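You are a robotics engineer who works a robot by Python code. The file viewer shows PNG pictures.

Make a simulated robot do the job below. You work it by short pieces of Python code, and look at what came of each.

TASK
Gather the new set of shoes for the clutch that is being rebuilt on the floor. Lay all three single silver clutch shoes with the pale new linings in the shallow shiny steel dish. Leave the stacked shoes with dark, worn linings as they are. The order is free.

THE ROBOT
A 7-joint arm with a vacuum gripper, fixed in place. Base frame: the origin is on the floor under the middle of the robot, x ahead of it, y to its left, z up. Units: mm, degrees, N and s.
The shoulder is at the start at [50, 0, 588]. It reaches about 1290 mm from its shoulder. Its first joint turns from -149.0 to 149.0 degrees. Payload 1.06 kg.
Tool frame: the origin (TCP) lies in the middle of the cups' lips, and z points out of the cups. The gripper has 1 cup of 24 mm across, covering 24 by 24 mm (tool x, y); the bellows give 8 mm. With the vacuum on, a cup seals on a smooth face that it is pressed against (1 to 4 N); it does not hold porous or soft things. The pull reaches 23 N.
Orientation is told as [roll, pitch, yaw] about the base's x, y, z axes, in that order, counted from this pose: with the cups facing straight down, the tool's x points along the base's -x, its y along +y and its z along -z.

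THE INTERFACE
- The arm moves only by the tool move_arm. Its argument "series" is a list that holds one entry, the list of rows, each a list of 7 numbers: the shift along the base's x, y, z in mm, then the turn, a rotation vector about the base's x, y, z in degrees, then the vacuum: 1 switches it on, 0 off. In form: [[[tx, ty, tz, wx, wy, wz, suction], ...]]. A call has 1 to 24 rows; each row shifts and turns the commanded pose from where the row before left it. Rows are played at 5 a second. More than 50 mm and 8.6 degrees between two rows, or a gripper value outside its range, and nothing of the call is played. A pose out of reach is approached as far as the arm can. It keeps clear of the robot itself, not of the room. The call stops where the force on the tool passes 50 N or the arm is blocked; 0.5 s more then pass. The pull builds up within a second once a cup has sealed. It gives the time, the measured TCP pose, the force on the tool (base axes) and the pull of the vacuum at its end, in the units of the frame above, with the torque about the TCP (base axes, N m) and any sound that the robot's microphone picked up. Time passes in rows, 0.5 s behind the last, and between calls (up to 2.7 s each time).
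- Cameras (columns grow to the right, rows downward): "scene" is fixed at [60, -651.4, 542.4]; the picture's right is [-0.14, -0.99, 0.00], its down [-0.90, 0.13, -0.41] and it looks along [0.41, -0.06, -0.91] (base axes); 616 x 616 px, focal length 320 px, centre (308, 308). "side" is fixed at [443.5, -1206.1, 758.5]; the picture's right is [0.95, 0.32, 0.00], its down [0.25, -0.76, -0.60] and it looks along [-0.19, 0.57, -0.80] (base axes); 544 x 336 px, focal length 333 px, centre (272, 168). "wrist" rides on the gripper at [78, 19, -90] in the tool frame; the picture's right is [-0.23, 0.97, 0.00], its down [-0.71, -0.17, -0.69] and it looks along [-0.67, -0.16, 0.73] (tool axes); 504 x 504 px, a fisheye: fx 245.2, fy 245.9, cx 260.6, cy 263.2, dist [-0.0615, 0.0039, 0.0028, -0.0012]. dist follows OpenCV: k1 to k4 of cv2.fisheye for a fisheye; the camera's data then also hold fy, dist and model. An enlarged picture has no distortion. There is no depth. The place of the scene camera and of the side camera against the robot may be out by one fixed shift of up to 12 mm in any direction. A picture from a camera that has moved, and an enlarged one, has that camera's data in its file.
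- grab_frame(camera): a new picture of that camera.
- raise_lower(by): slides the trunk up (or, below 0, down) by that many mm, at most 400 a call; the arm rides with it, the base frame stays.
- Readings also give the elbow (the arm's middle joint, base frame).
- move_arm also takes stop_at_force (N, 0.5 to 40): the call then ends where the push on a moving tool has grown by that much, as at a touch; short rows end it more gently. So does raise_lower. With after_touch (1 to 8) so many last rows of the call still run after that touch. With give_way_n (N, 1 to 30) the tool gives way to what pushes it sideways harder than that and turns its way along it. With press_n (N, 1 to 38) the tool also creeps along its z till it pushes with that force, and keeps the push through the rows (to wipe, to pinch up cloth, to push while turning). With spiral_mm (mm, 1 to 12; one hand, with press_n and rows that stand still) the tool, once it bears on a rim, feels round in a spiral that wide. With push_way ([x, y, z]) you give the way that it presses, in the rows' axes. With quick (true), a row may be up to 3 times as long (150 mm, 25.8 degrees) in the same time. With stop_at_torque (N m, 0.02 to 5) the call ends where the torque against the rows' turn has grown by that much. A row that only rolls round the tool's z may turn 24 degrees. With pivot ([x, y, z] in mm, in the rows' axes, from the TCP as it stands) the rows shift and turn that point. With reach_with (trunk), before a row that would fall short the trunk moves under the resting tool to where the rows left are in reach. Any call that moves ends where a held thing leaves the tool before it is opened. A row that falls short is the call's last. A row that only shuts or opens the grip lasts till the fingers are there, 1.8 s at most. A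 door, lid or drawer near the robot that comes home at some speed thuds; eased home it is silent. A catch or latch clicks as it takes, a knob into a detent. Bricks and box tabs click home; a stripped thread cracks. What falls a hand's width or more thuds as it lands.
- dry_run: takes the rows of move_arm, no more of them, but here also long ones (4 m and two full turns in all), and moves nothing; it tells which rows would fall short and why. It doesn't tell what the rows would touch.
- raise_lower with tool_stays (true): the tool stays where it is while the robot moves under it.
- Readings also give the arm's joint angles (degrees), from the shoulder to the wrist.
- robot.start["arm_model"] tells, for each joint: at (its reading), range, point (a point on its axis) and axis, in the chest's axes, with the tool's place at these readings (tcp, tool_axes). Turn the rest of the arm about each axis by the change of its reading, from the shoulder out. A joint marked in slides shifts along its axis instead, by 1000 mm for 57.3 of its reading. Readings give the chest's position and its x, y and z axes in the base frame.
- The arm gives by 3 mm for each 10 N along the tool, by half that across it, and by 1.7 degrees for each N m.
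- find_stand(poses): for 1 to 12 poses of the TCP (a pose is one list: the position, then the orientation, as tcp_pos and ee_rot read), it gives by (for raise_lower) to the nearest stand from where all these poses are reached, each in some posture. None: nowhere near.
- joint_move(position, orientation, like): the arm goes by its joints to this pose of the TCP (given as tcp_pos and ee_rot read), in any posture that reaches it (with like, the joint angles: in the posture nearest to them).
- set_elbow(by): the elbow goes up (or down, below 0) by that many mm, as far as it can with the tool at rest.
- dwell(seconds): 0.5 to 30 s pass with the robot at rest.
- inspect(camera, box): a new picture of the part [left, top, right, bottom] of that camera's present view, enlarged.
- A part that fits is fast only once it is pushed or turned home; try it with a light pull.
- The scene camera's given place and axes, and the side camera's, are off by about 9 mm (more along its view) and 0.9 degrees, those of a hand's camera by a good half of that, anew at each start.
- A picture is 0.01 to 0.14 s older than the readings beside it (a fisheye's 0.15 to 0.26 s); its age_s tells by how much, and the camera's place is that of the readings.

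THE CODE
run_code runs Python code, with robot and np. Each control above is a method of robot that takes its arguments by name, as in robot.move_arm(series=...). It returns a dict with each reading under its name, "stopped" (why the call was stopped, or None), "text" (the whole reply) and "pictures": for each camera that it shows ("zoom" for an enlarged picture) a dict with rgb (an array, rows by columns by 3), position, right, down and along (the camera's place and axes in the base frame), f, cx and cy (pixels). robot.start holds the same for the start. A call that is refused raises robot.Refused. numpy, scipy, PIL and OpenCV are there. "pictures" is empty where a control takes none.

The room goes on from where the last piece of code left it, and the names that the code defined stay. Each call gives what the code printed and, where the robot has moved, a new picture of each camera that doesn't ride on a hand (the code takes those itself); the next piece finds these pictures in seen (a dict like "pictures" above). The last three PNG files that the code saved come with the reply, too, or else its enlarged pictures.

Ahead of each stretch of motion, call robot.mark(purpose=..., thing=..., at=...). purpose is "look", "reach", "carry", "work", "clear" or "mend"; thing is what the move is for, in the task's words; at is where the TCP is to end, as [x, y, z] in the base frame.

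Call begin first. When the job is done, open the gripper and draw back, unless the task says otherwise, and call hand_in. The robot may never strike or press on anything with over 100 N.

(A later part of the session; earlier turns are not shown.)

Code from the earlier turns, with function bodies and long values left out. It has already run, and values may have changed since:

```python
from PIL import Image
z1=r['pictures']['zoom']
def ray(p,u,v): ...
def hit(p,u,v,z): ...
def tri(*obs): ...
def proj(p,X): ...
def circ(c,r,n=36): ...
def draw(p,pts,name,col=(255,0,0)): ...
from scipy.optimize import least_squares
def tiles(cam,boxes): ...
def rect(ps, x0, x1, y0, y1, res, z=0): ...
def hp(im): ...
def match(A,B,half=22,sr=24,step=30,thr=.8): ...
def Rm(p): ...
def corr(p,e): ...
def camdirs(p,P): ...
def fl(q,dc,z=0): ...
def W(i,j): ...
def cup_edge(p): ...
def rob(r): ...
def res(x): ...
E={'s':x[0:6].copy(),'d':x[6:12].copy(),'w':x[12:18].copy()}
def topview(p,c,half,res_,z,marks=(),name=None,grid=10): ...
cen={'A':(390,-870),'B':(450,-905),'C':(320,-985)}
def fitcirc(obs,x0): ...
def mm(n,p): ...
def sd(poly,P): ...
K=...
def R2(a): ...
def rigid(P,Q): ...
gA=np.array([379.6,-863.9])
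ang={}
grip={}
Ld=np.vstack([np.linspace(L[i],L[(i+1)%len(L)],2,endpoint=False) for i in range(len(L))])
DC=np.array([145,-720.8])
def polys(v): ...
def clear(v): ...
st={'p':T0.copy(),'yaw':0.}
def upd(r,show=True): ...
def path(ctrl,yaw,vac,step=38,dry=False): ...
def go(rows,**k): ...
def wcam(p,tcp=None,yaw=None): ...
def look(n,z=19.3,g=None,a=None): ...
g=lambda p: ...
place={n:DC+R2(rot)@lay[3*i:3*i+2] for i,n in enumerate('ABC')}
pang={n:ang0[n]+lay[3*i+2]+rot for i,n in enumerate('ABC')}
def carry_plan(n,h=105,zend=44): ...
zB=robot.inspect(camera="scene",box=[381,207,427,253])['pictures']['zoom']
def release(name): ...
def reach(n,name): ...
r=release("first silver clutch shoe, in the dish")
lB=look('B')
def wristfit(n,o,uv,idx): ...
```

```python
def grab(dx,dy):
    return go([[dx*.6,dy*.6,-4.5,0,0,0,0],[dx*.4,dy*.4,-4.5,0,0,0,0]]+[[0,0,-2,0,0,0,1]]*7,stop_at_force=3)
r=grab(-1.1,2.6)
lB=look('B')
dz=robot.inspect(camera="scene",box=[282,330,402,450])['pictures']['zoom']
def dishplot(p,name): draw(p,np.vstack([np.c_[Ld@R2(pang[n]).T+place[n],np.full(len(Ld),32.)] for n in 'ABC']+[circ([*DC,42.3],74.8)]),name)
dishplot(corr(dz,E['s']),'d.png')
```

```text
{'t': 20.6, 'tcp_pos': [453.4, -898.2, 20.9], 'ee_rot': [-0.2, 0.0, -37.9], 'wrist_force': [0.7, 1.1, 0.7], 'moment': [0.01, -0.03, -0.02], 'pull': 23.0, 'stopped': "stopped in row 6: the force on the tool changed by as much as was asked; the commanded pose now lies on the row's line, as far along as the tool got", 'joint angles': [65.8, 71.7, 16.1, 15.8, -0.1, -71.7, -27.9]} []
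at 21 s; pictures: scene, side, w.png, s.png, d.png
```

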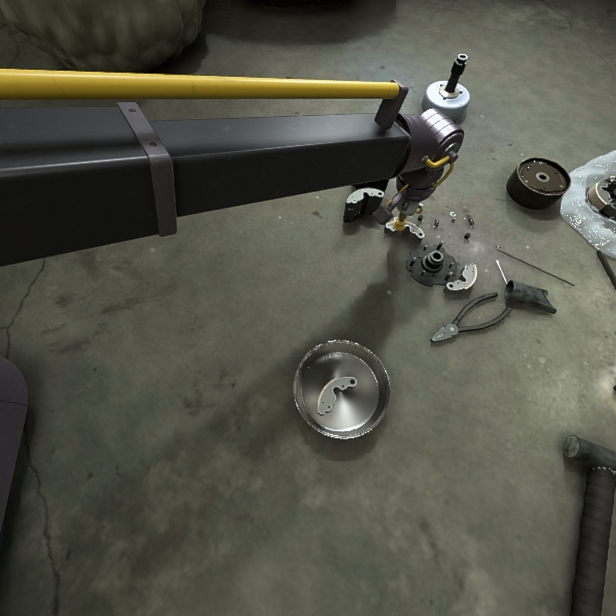

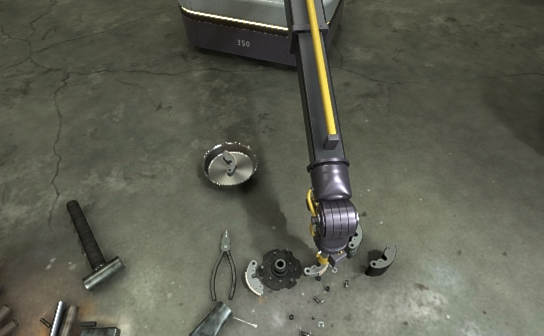

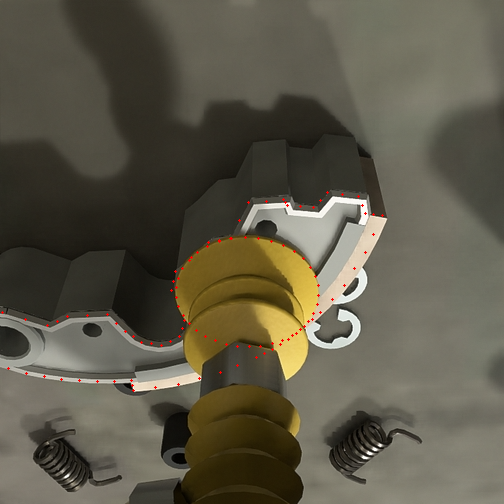

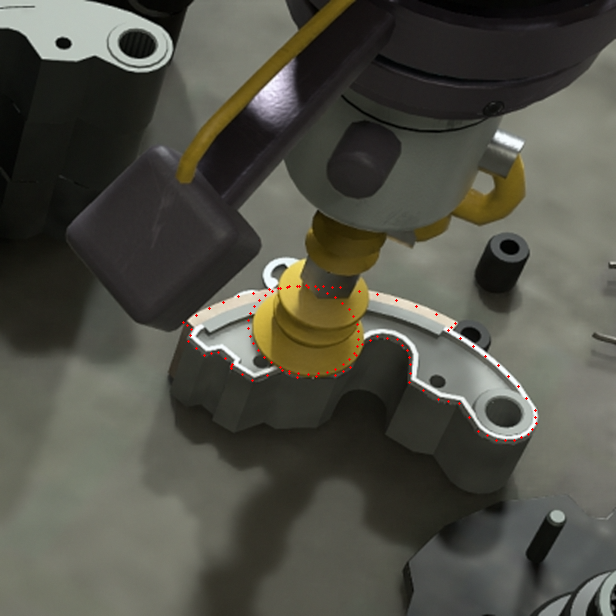

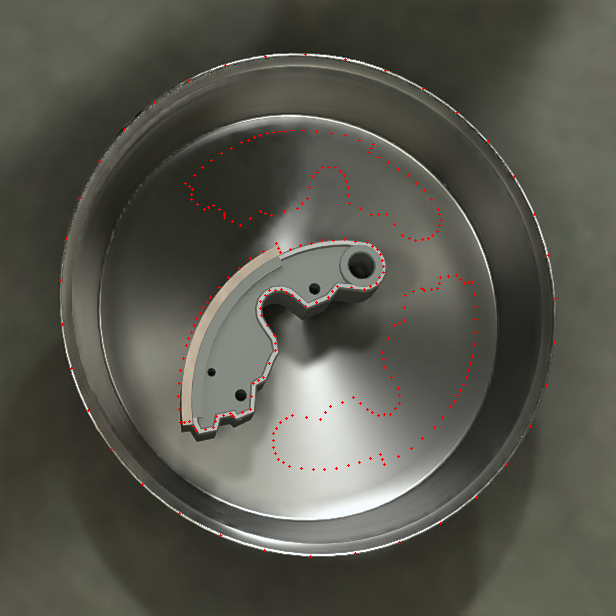

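```python
rows,c=carry_plan('B',h=120,zend=46)
assert c>15
robot.mark(purpose="carry",thing="second silver clutch shoe, into the shallow steel dish",at=[*map(float,place['B']),34])
go(rows)
def dishlook():
    p=robot.inspect(camera="side",box=[185,135,280,195])['pictures']['zoom'];dishplot(corr(p,E['d']),'a.png')
    p=robot.inspect(camera="wrist",box=[120,80,400,360])['pictures']['zoom'];dishplot(wcam(p),'b.png')
dishlook()
```

```text
19 rim clearance 28.231618506626106 [27.21 18.2  18.21  0.    0.    1.42  1.  ] [[ 453.4  -898.2    20.9 ]
 [ 453.4  -898.2    24.24]
 [ 453.28 -898.12   33.76]
 [ 452.01 -897.27   48.64]
 [ 446.02 -893.27   66.85]
 [ 431.81 -883.76   83.03]]
{'t': 24.8, 'tcp_pos': [184.1, -717.7, 46.1], 'ee_rot': [0.1, 0.0, -26.0], 'wrist_force': [-0.2, 0.7, -2.6], 'moment': [0.01, -0.02, 0.0], 'pull': 23.1, 'stopped': None, 'joint angles': [79.4, 67.7, 9.0, 8.7, 0.0, -67.8, -53.4]} []
at 25 s; pictures: scene, side, a.png, b.png
```

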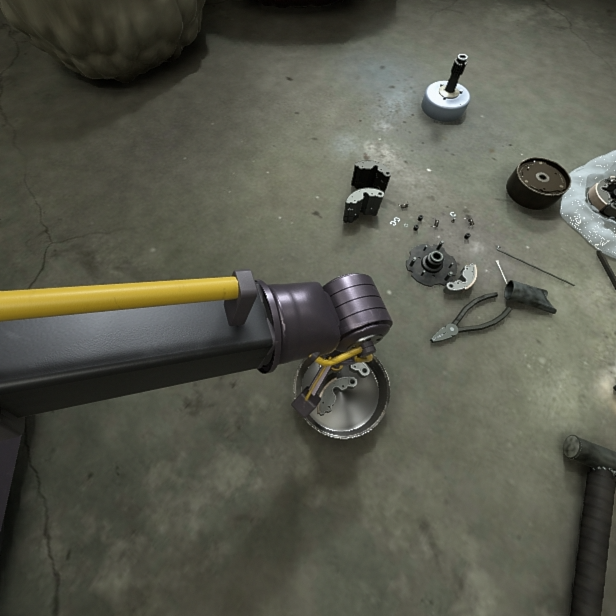

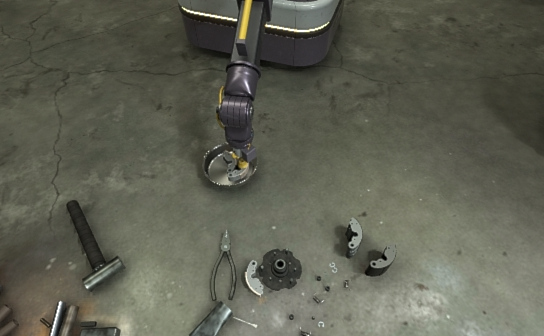

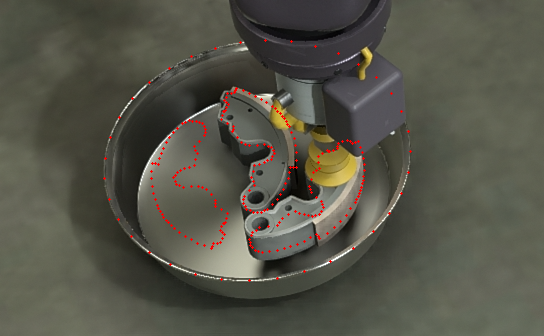

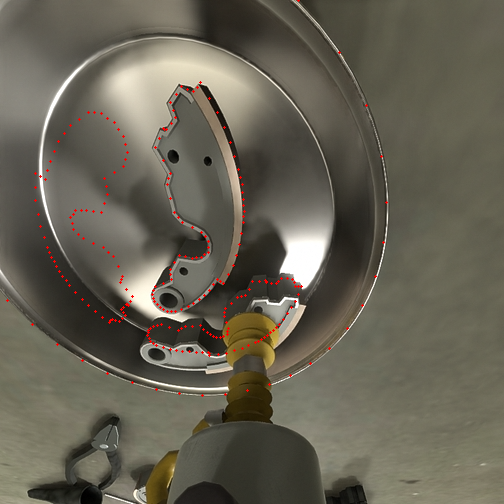

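```python
r=go([[0,0,-4,0,0,0,1],[0,0,-4,0,0,0,1]]+[[0,0,-2,0,0,0,1]]*6,stop_at_force=3)
zC=robot.inspect(camera="scene",box=[438,255,484,301])['pictures']['zoom']
topview(corr(zC,E['s']),cen['C'],50,.125,19.3,marks=[grip['C']],name='c.png')
dishlook()
```

```text
{'t': 26.4, 'tcp_pos': [183.7, -718.2, 34.0], 'ee_rot': [0.0, 0.0, -26.0], 'wrist_force': [-0.5, 0.7, -0.6], 'moment': [0.0, 0.03, 0.01], 'pull': 22.7, 'stopped': "stopped in row 5: the force on the tool changed by as much as was asked; the commanded pose now lies on the row's line, as far along as the tool got", 'joint angles': [79.4, 66.9, 9.1, 8.8, 0.0, -67.0, -53.4]} []
at 26 s; pictures: scene, side, c.png, a.png, b.png
```

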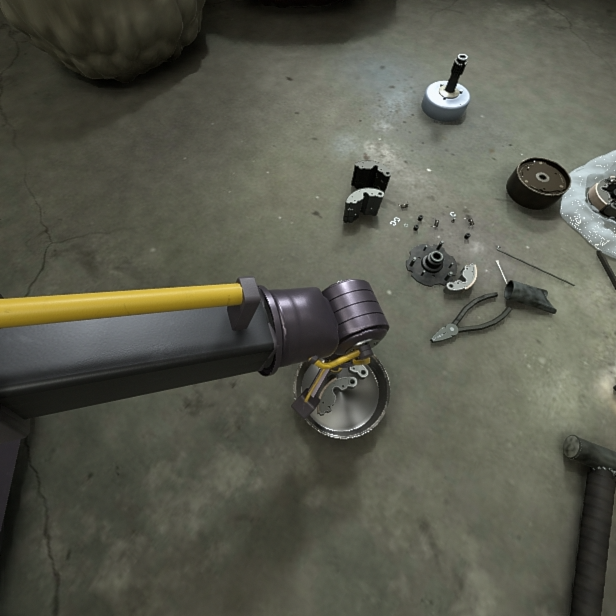

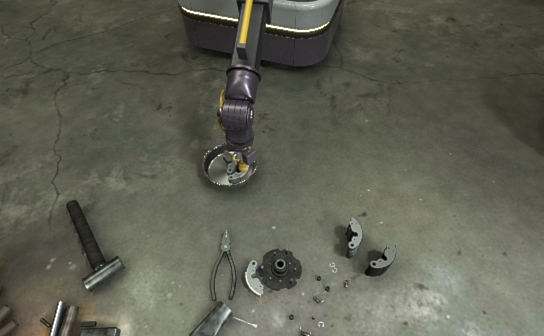

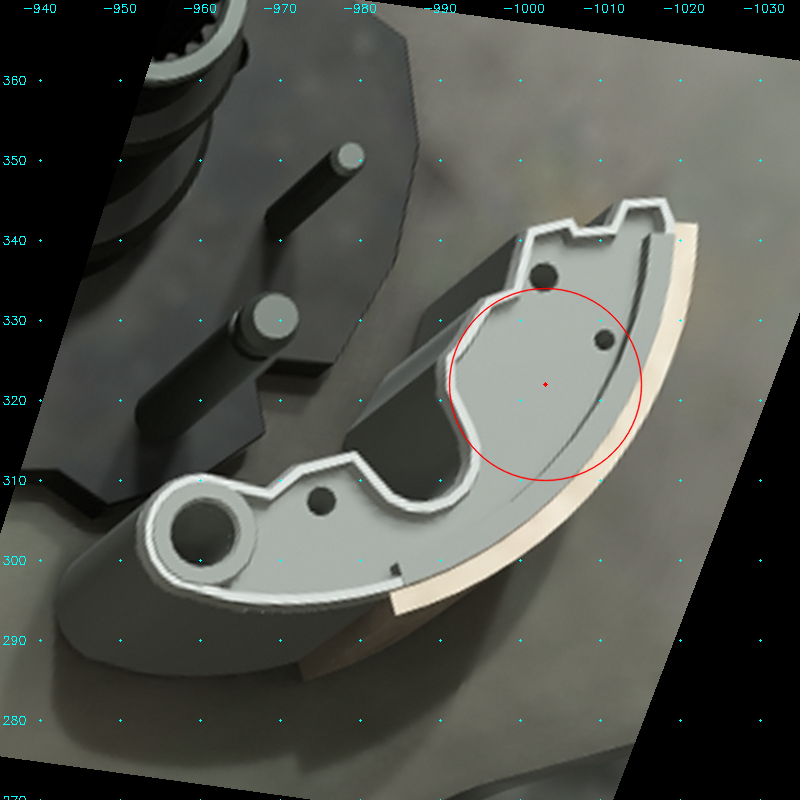

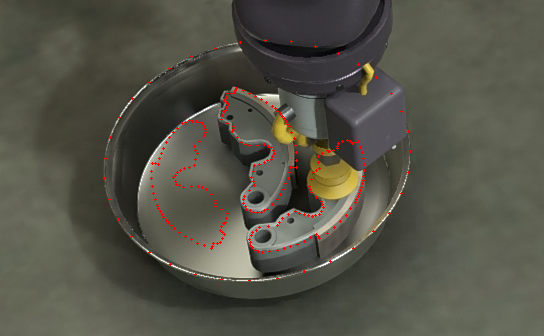

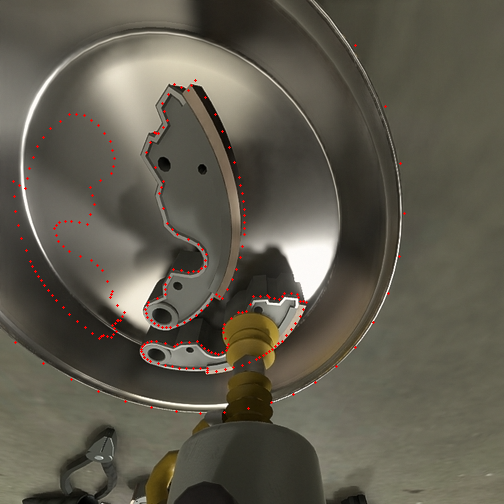

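```python
r=release("second silver clutch shoe, in the dish")
assert r['pull']<2
reach('C',"third silver clutch shoe with pale new lining")
lC=look('C')
```

```text
{'t': 28.1, 'tcp_pos': [184.6, -718.6, 48.7], 'ee_rot': [0.0, 0.0, -26.0], 'wrist_force': [0.8, -0.8, 0.0], 'moment': [-0.03, -0.02, -0.01], 'pull': 0.0, 'stopped': None, 'joint angles': [79.4, 67.9, 9.0, 8.7, 0.0, -68.0, -53.4]} []
{'t': 31.3, 'tcp_pos': [322.0, -1003.4, 35.2], 'ee_rot': [0.0, 0.0, -26.0], 'wrist_force': [-0.6, 0.7, 0.4], 'moment': [0.0, 0.01, 0.0], 'pull': 0.1, 'stopped': None, 'joint angles': [74.9, 73.4, 17.5, 17.2, 0.0, -73.5, -48.8]} []
at 31 s; pictures: scene, side, w.png, s.png, d.png
```

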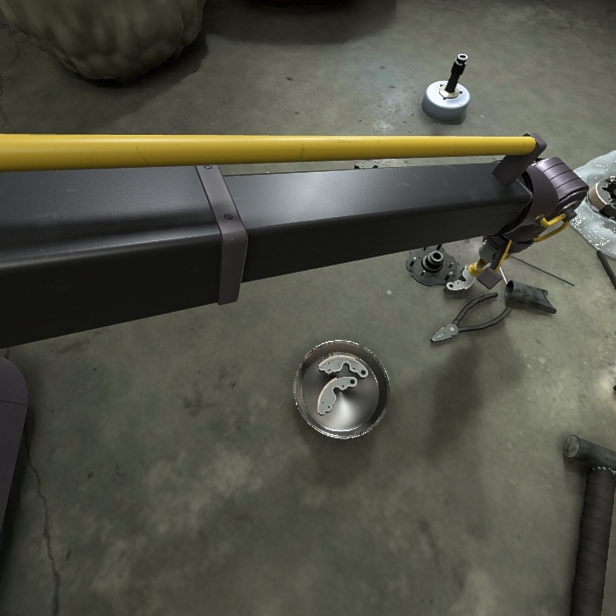

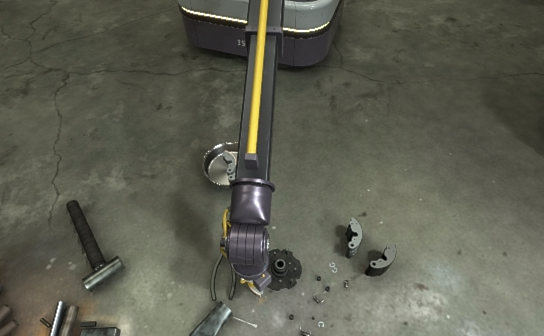

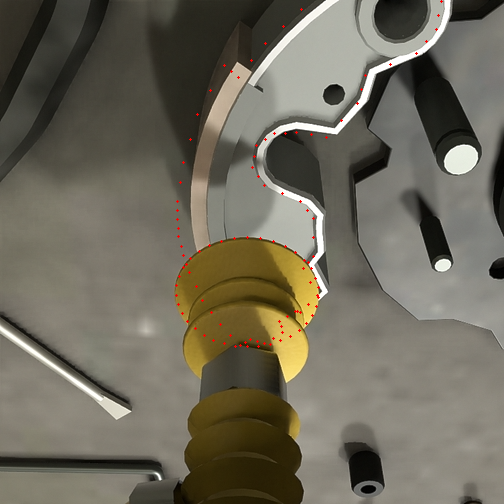

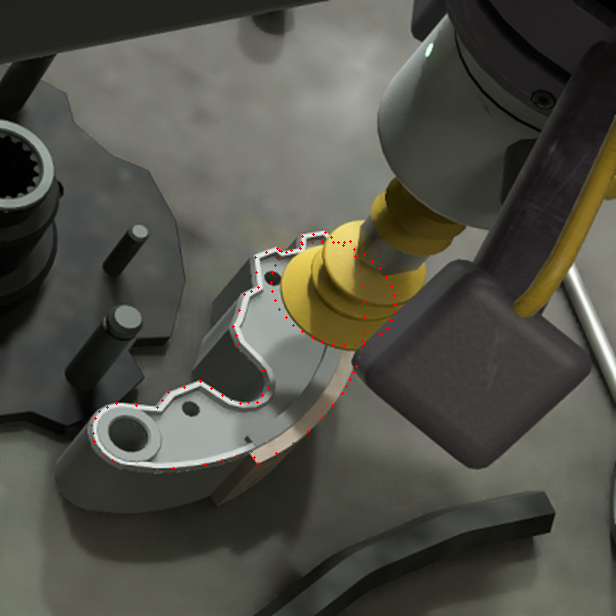

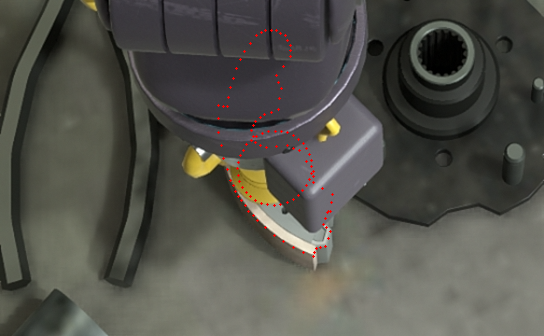

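```python
wC=robot.inspect(camera="wrist",box=[195,130,365,300])['pictures']['zoom']
topview(wcam(wC),cen['C'],50,.125,19.3,marks=[st['p'][:2]],name='a.png');
print(wristfit('C',lC,[(401,15),(237,62),(328,292)],[0,1,3]))
print(tri((corr(lC['s'],E['s']),*(proj(corr(lC['s'],E['s']),st['p'])[0]+[3,2])),(corr(lC['d'],E['d']),*(proj(corr(lC['d'],E['d']),st['p'])[0]+[-8,1]))))
```

```text
(array([  2.08,   1.47, -18.04]), np.float64(153.9392388520015), np.float64(2.4332873721611463))
(array([  320.5, -1004.1,    35.6]), [1.0, 1.0])
at 31 s; pictures: a.png
```

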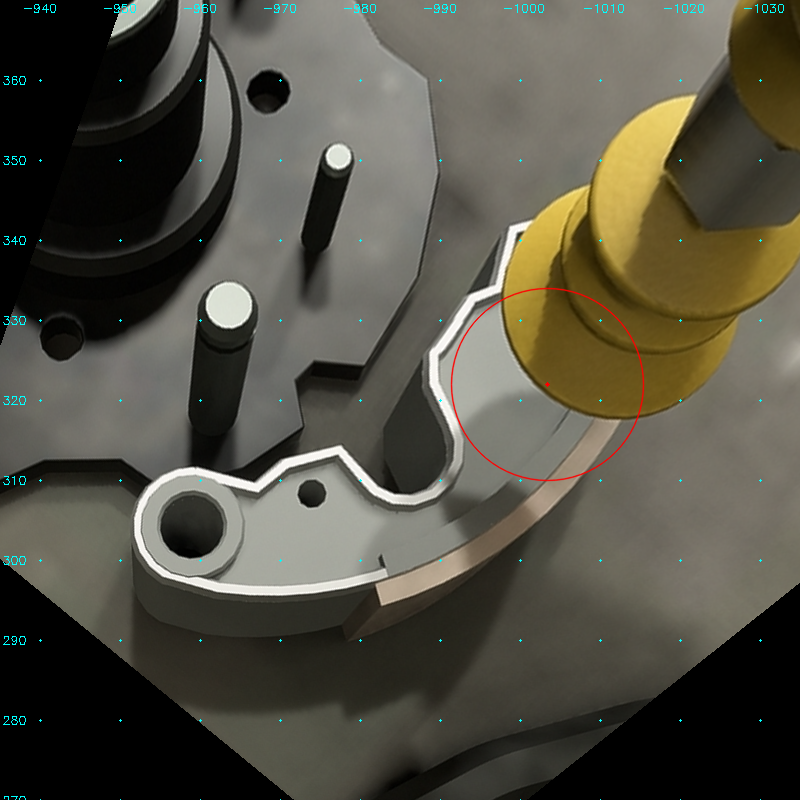

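```python
r=grab(1.3,1.4)
lC=look('C')
dz=robot.inspect(camera="scene",box=[282,330,402,450])['pictures']['zoom']
dishplot(corr(dz,E['s']),'d.png')
```

```text
{'t': 33.3, 'tcp_pos': [322.5, -1002.7, 20.1], 'ee_rot': [0.0, 0.0, -26.0], 'wrist_force': [-0.3, 0.7, -0.7], 'moment': [-0.03, -0.02, 0.01], 'pull': 22.9, 'stopped': "stopped in row 8: the force on the tool changed by as much as was asked; the commanded pose now lies on the row's line, as far along as the tool got", 'joint angles': [74.8, 72.6, 17.6, 17.3, 0.0, -72.7, -48.7]} []
at 33 s; pictures: scene, side, w.png, s.png, d.png
```

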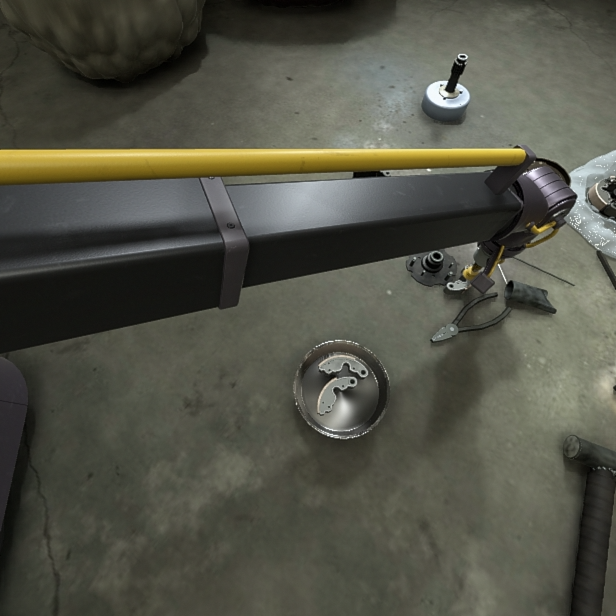

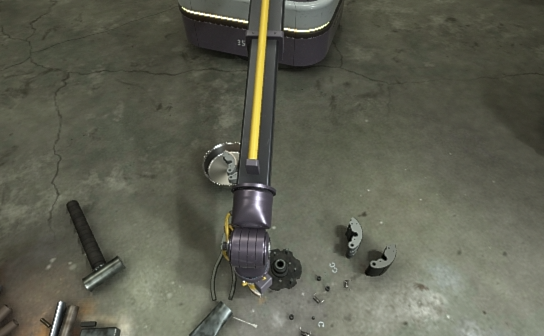

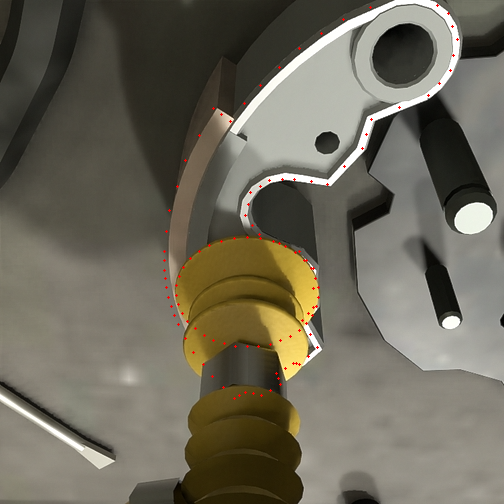

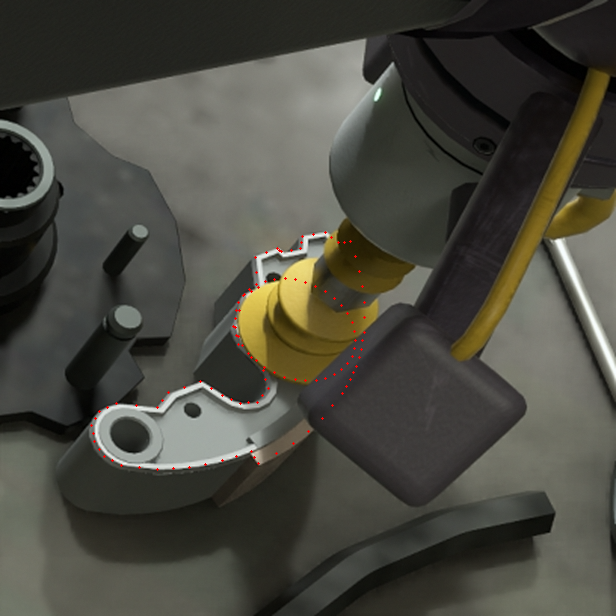

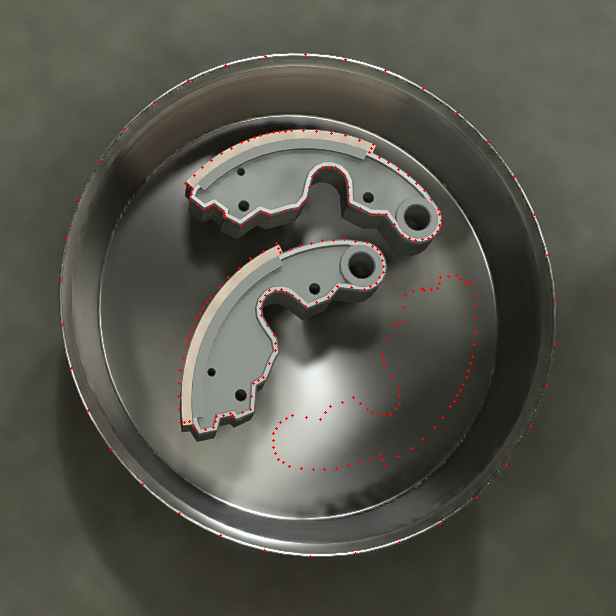

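```python
rows,c=carry_plan('C',h=120,zend=46)
assert c>15
robot.mark(purpose="carry",thing="third silver clutch shoe, into the shallow steel dish",at=[*map(float,place['C']),34])
r=go(rows)
assert r['pull']>18 and r['stopped'] is None and r['wrist_force'][2]<1
r=go([[0,0,-4,0,0,0,1],[0,0,-4,0,0,0,1]]+[[0,0,-2,0,0,0,1]]*6,stop_at_force=3)
dishlook()
```

```text
19 rim clearance 40.62829603660914 [20.36 25.25 18.2   0.    0.    0.    1.  ] [[  322.5  -1002.7     20.1 ]
 [  322.5  -1002.7     23.41]
 [  322.41 -1002.59    32.84]
 [  321.53 -1001.5     47.6 ]
 [  317.29  -996.23    65.8 ]
 [  306.93  -983.39    82.29]]
{'t': 37.6, 'tcp_pos': [122.8, -752.7, 44.6], 'ee_rot': [0.0, 0.0, -26.0], 'wrist_force': [-0.8, 0.3, -1.6], 'moment': [-0.02, -0.02, -0.02], 'pull': 22.3, 'stopped': None, 'joint angles': [84.5, 68.3, 9.7, 9.4, 0.0, -68.4, -58.5]} []
{'t': 39.2, 'tcp_pos': [121.6, -752.3, 34.7], 'ee_rot': [0.0, 0.0, -26.0], 'wrist_force': [0.5, -0.5, -1.0], 'moment': [-0.03, 0.01, -0.05], 'pull': 22.9, 'stopped': "stopped in row 6: the force on the tool changed by as much as was asked; the commanded pose now lies on the row's line, as far along as the tool got", 'joint angles': [84.5, 67.6, 9.8, 9.5, 0.0, -67.7, -58.5]} []
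at 39 s; pictures: scene, side, a.png, b.png
```

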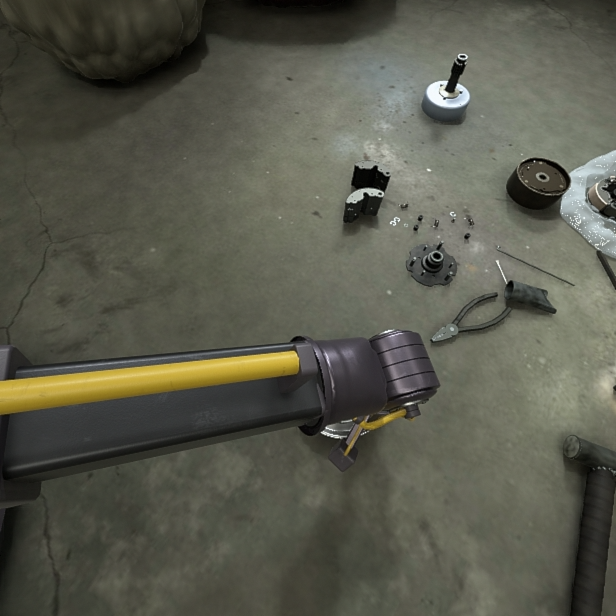

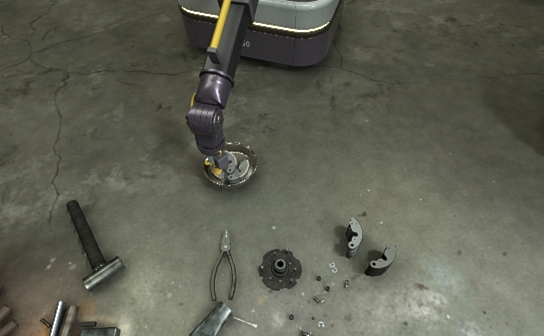

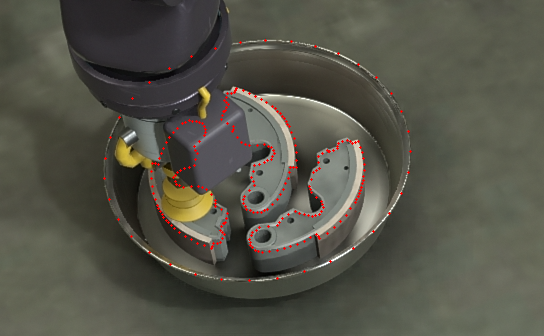

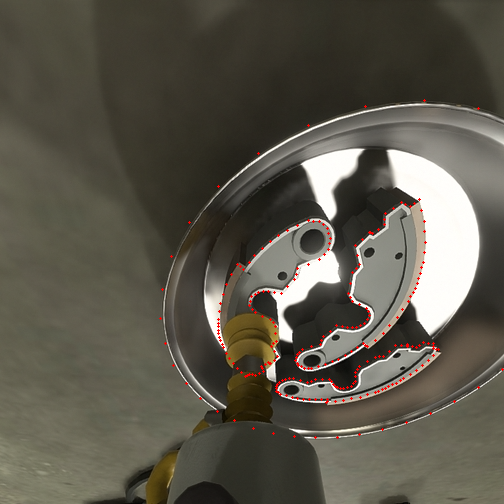

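```python
r=release("third silver clutch shoe, in the dish")
assert r['pull']<2
p=st['p'];end=[215,-655,180]
robot.mark(purpose="clear",thing="shallow steel dish with the three new shoes",at=end)
go(path([[p[0],p[1],140],end],st['yaw'],0))
dz=robot.inspect(camera="scene",box=[282,330,402,450])['pictures']['zoom'];Image.fromarray(dz['rgb']).save('a.png')
dishplot(corr(robot.inspect(camera="side",box=[185,135,280,195])['pictures']['zoom'],E['d']),'b.png')
z3=robot.inspect(camera="scene",box=[370,195,490,315])['pictures']['zoom']
Image.fromarray(np.hstack([z1['rgb'],z3['rgb']])).save('c.png')
```

```text
{'t': 41.1, 'tcp_pos': [122.2, -752.5, 48.0], 'ee_rot': [0.0, 0.0, -26.0], 'wrist_force': [0.1, 0.1, 0.3], 'moment': [0.02, -0.04, -0.02], 'pull': 0.1, 'stopped': None, 'joint angles': [84.5, 68.6, 9.6, 9.4, 0.0, -68.6, -58.5]} []
{'t': 43.5, 'tcp_pos': [215.4, -655.5, 181.2], 'ee_rot': [0.0, 0.0, -26.0], 'wrist_force': [0.7, 0.3, -0.1], 'moment': [0.0, 0.02, -0.01], 'pull': 0.1, 'stopped': None, 'joint angles': [75.8, 76.3, 6.3, 6.0, 0.0, -76.3, -49.7]} []
at 44 s; pictures: scene, side, a.png, b.png, c.png
```

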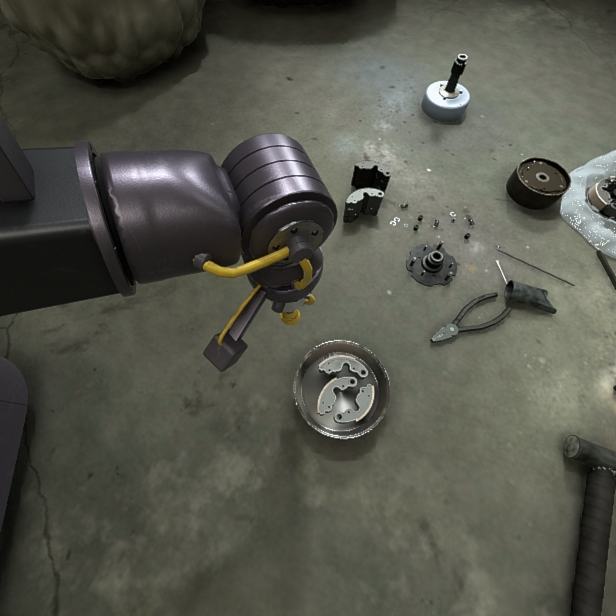

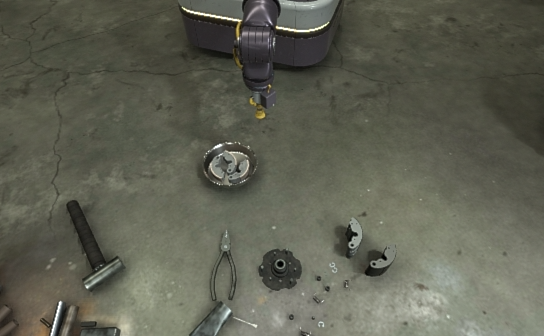

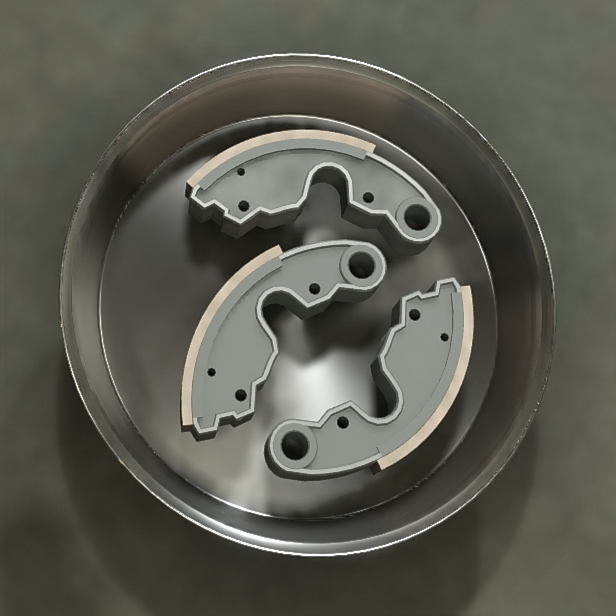

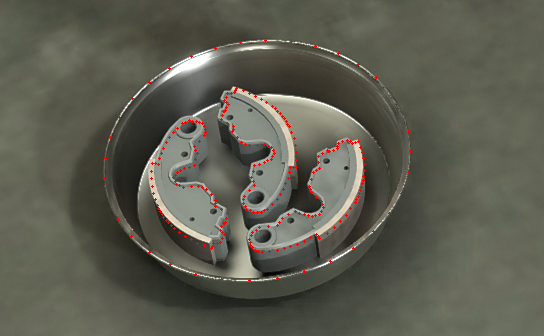

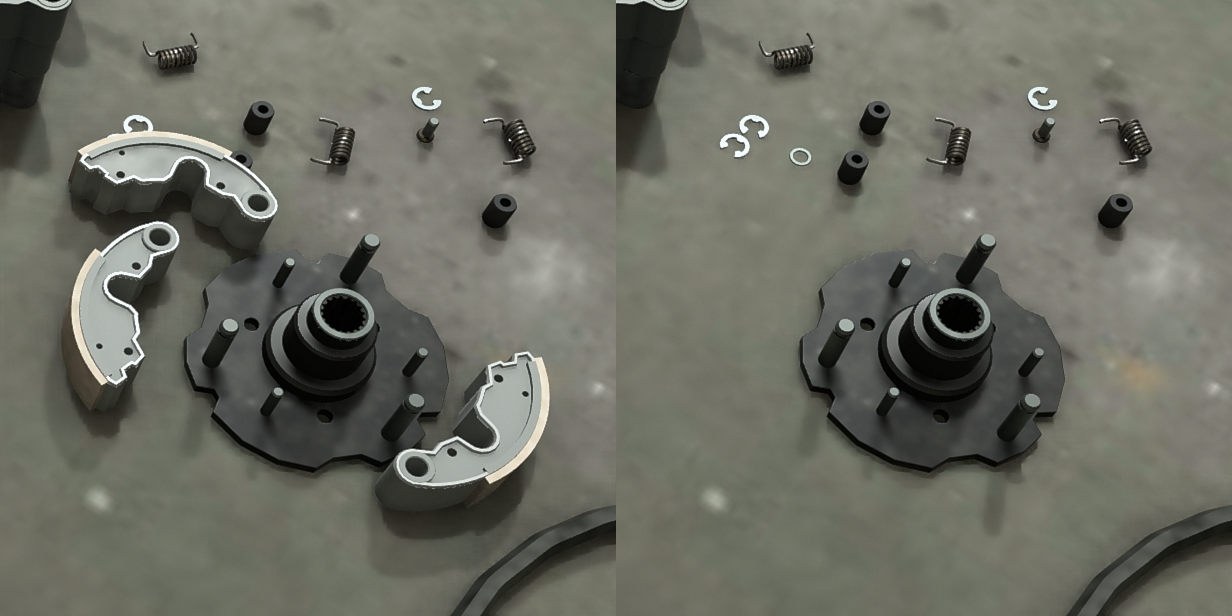

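Request:
hand_in()

```text
Handed in.
```

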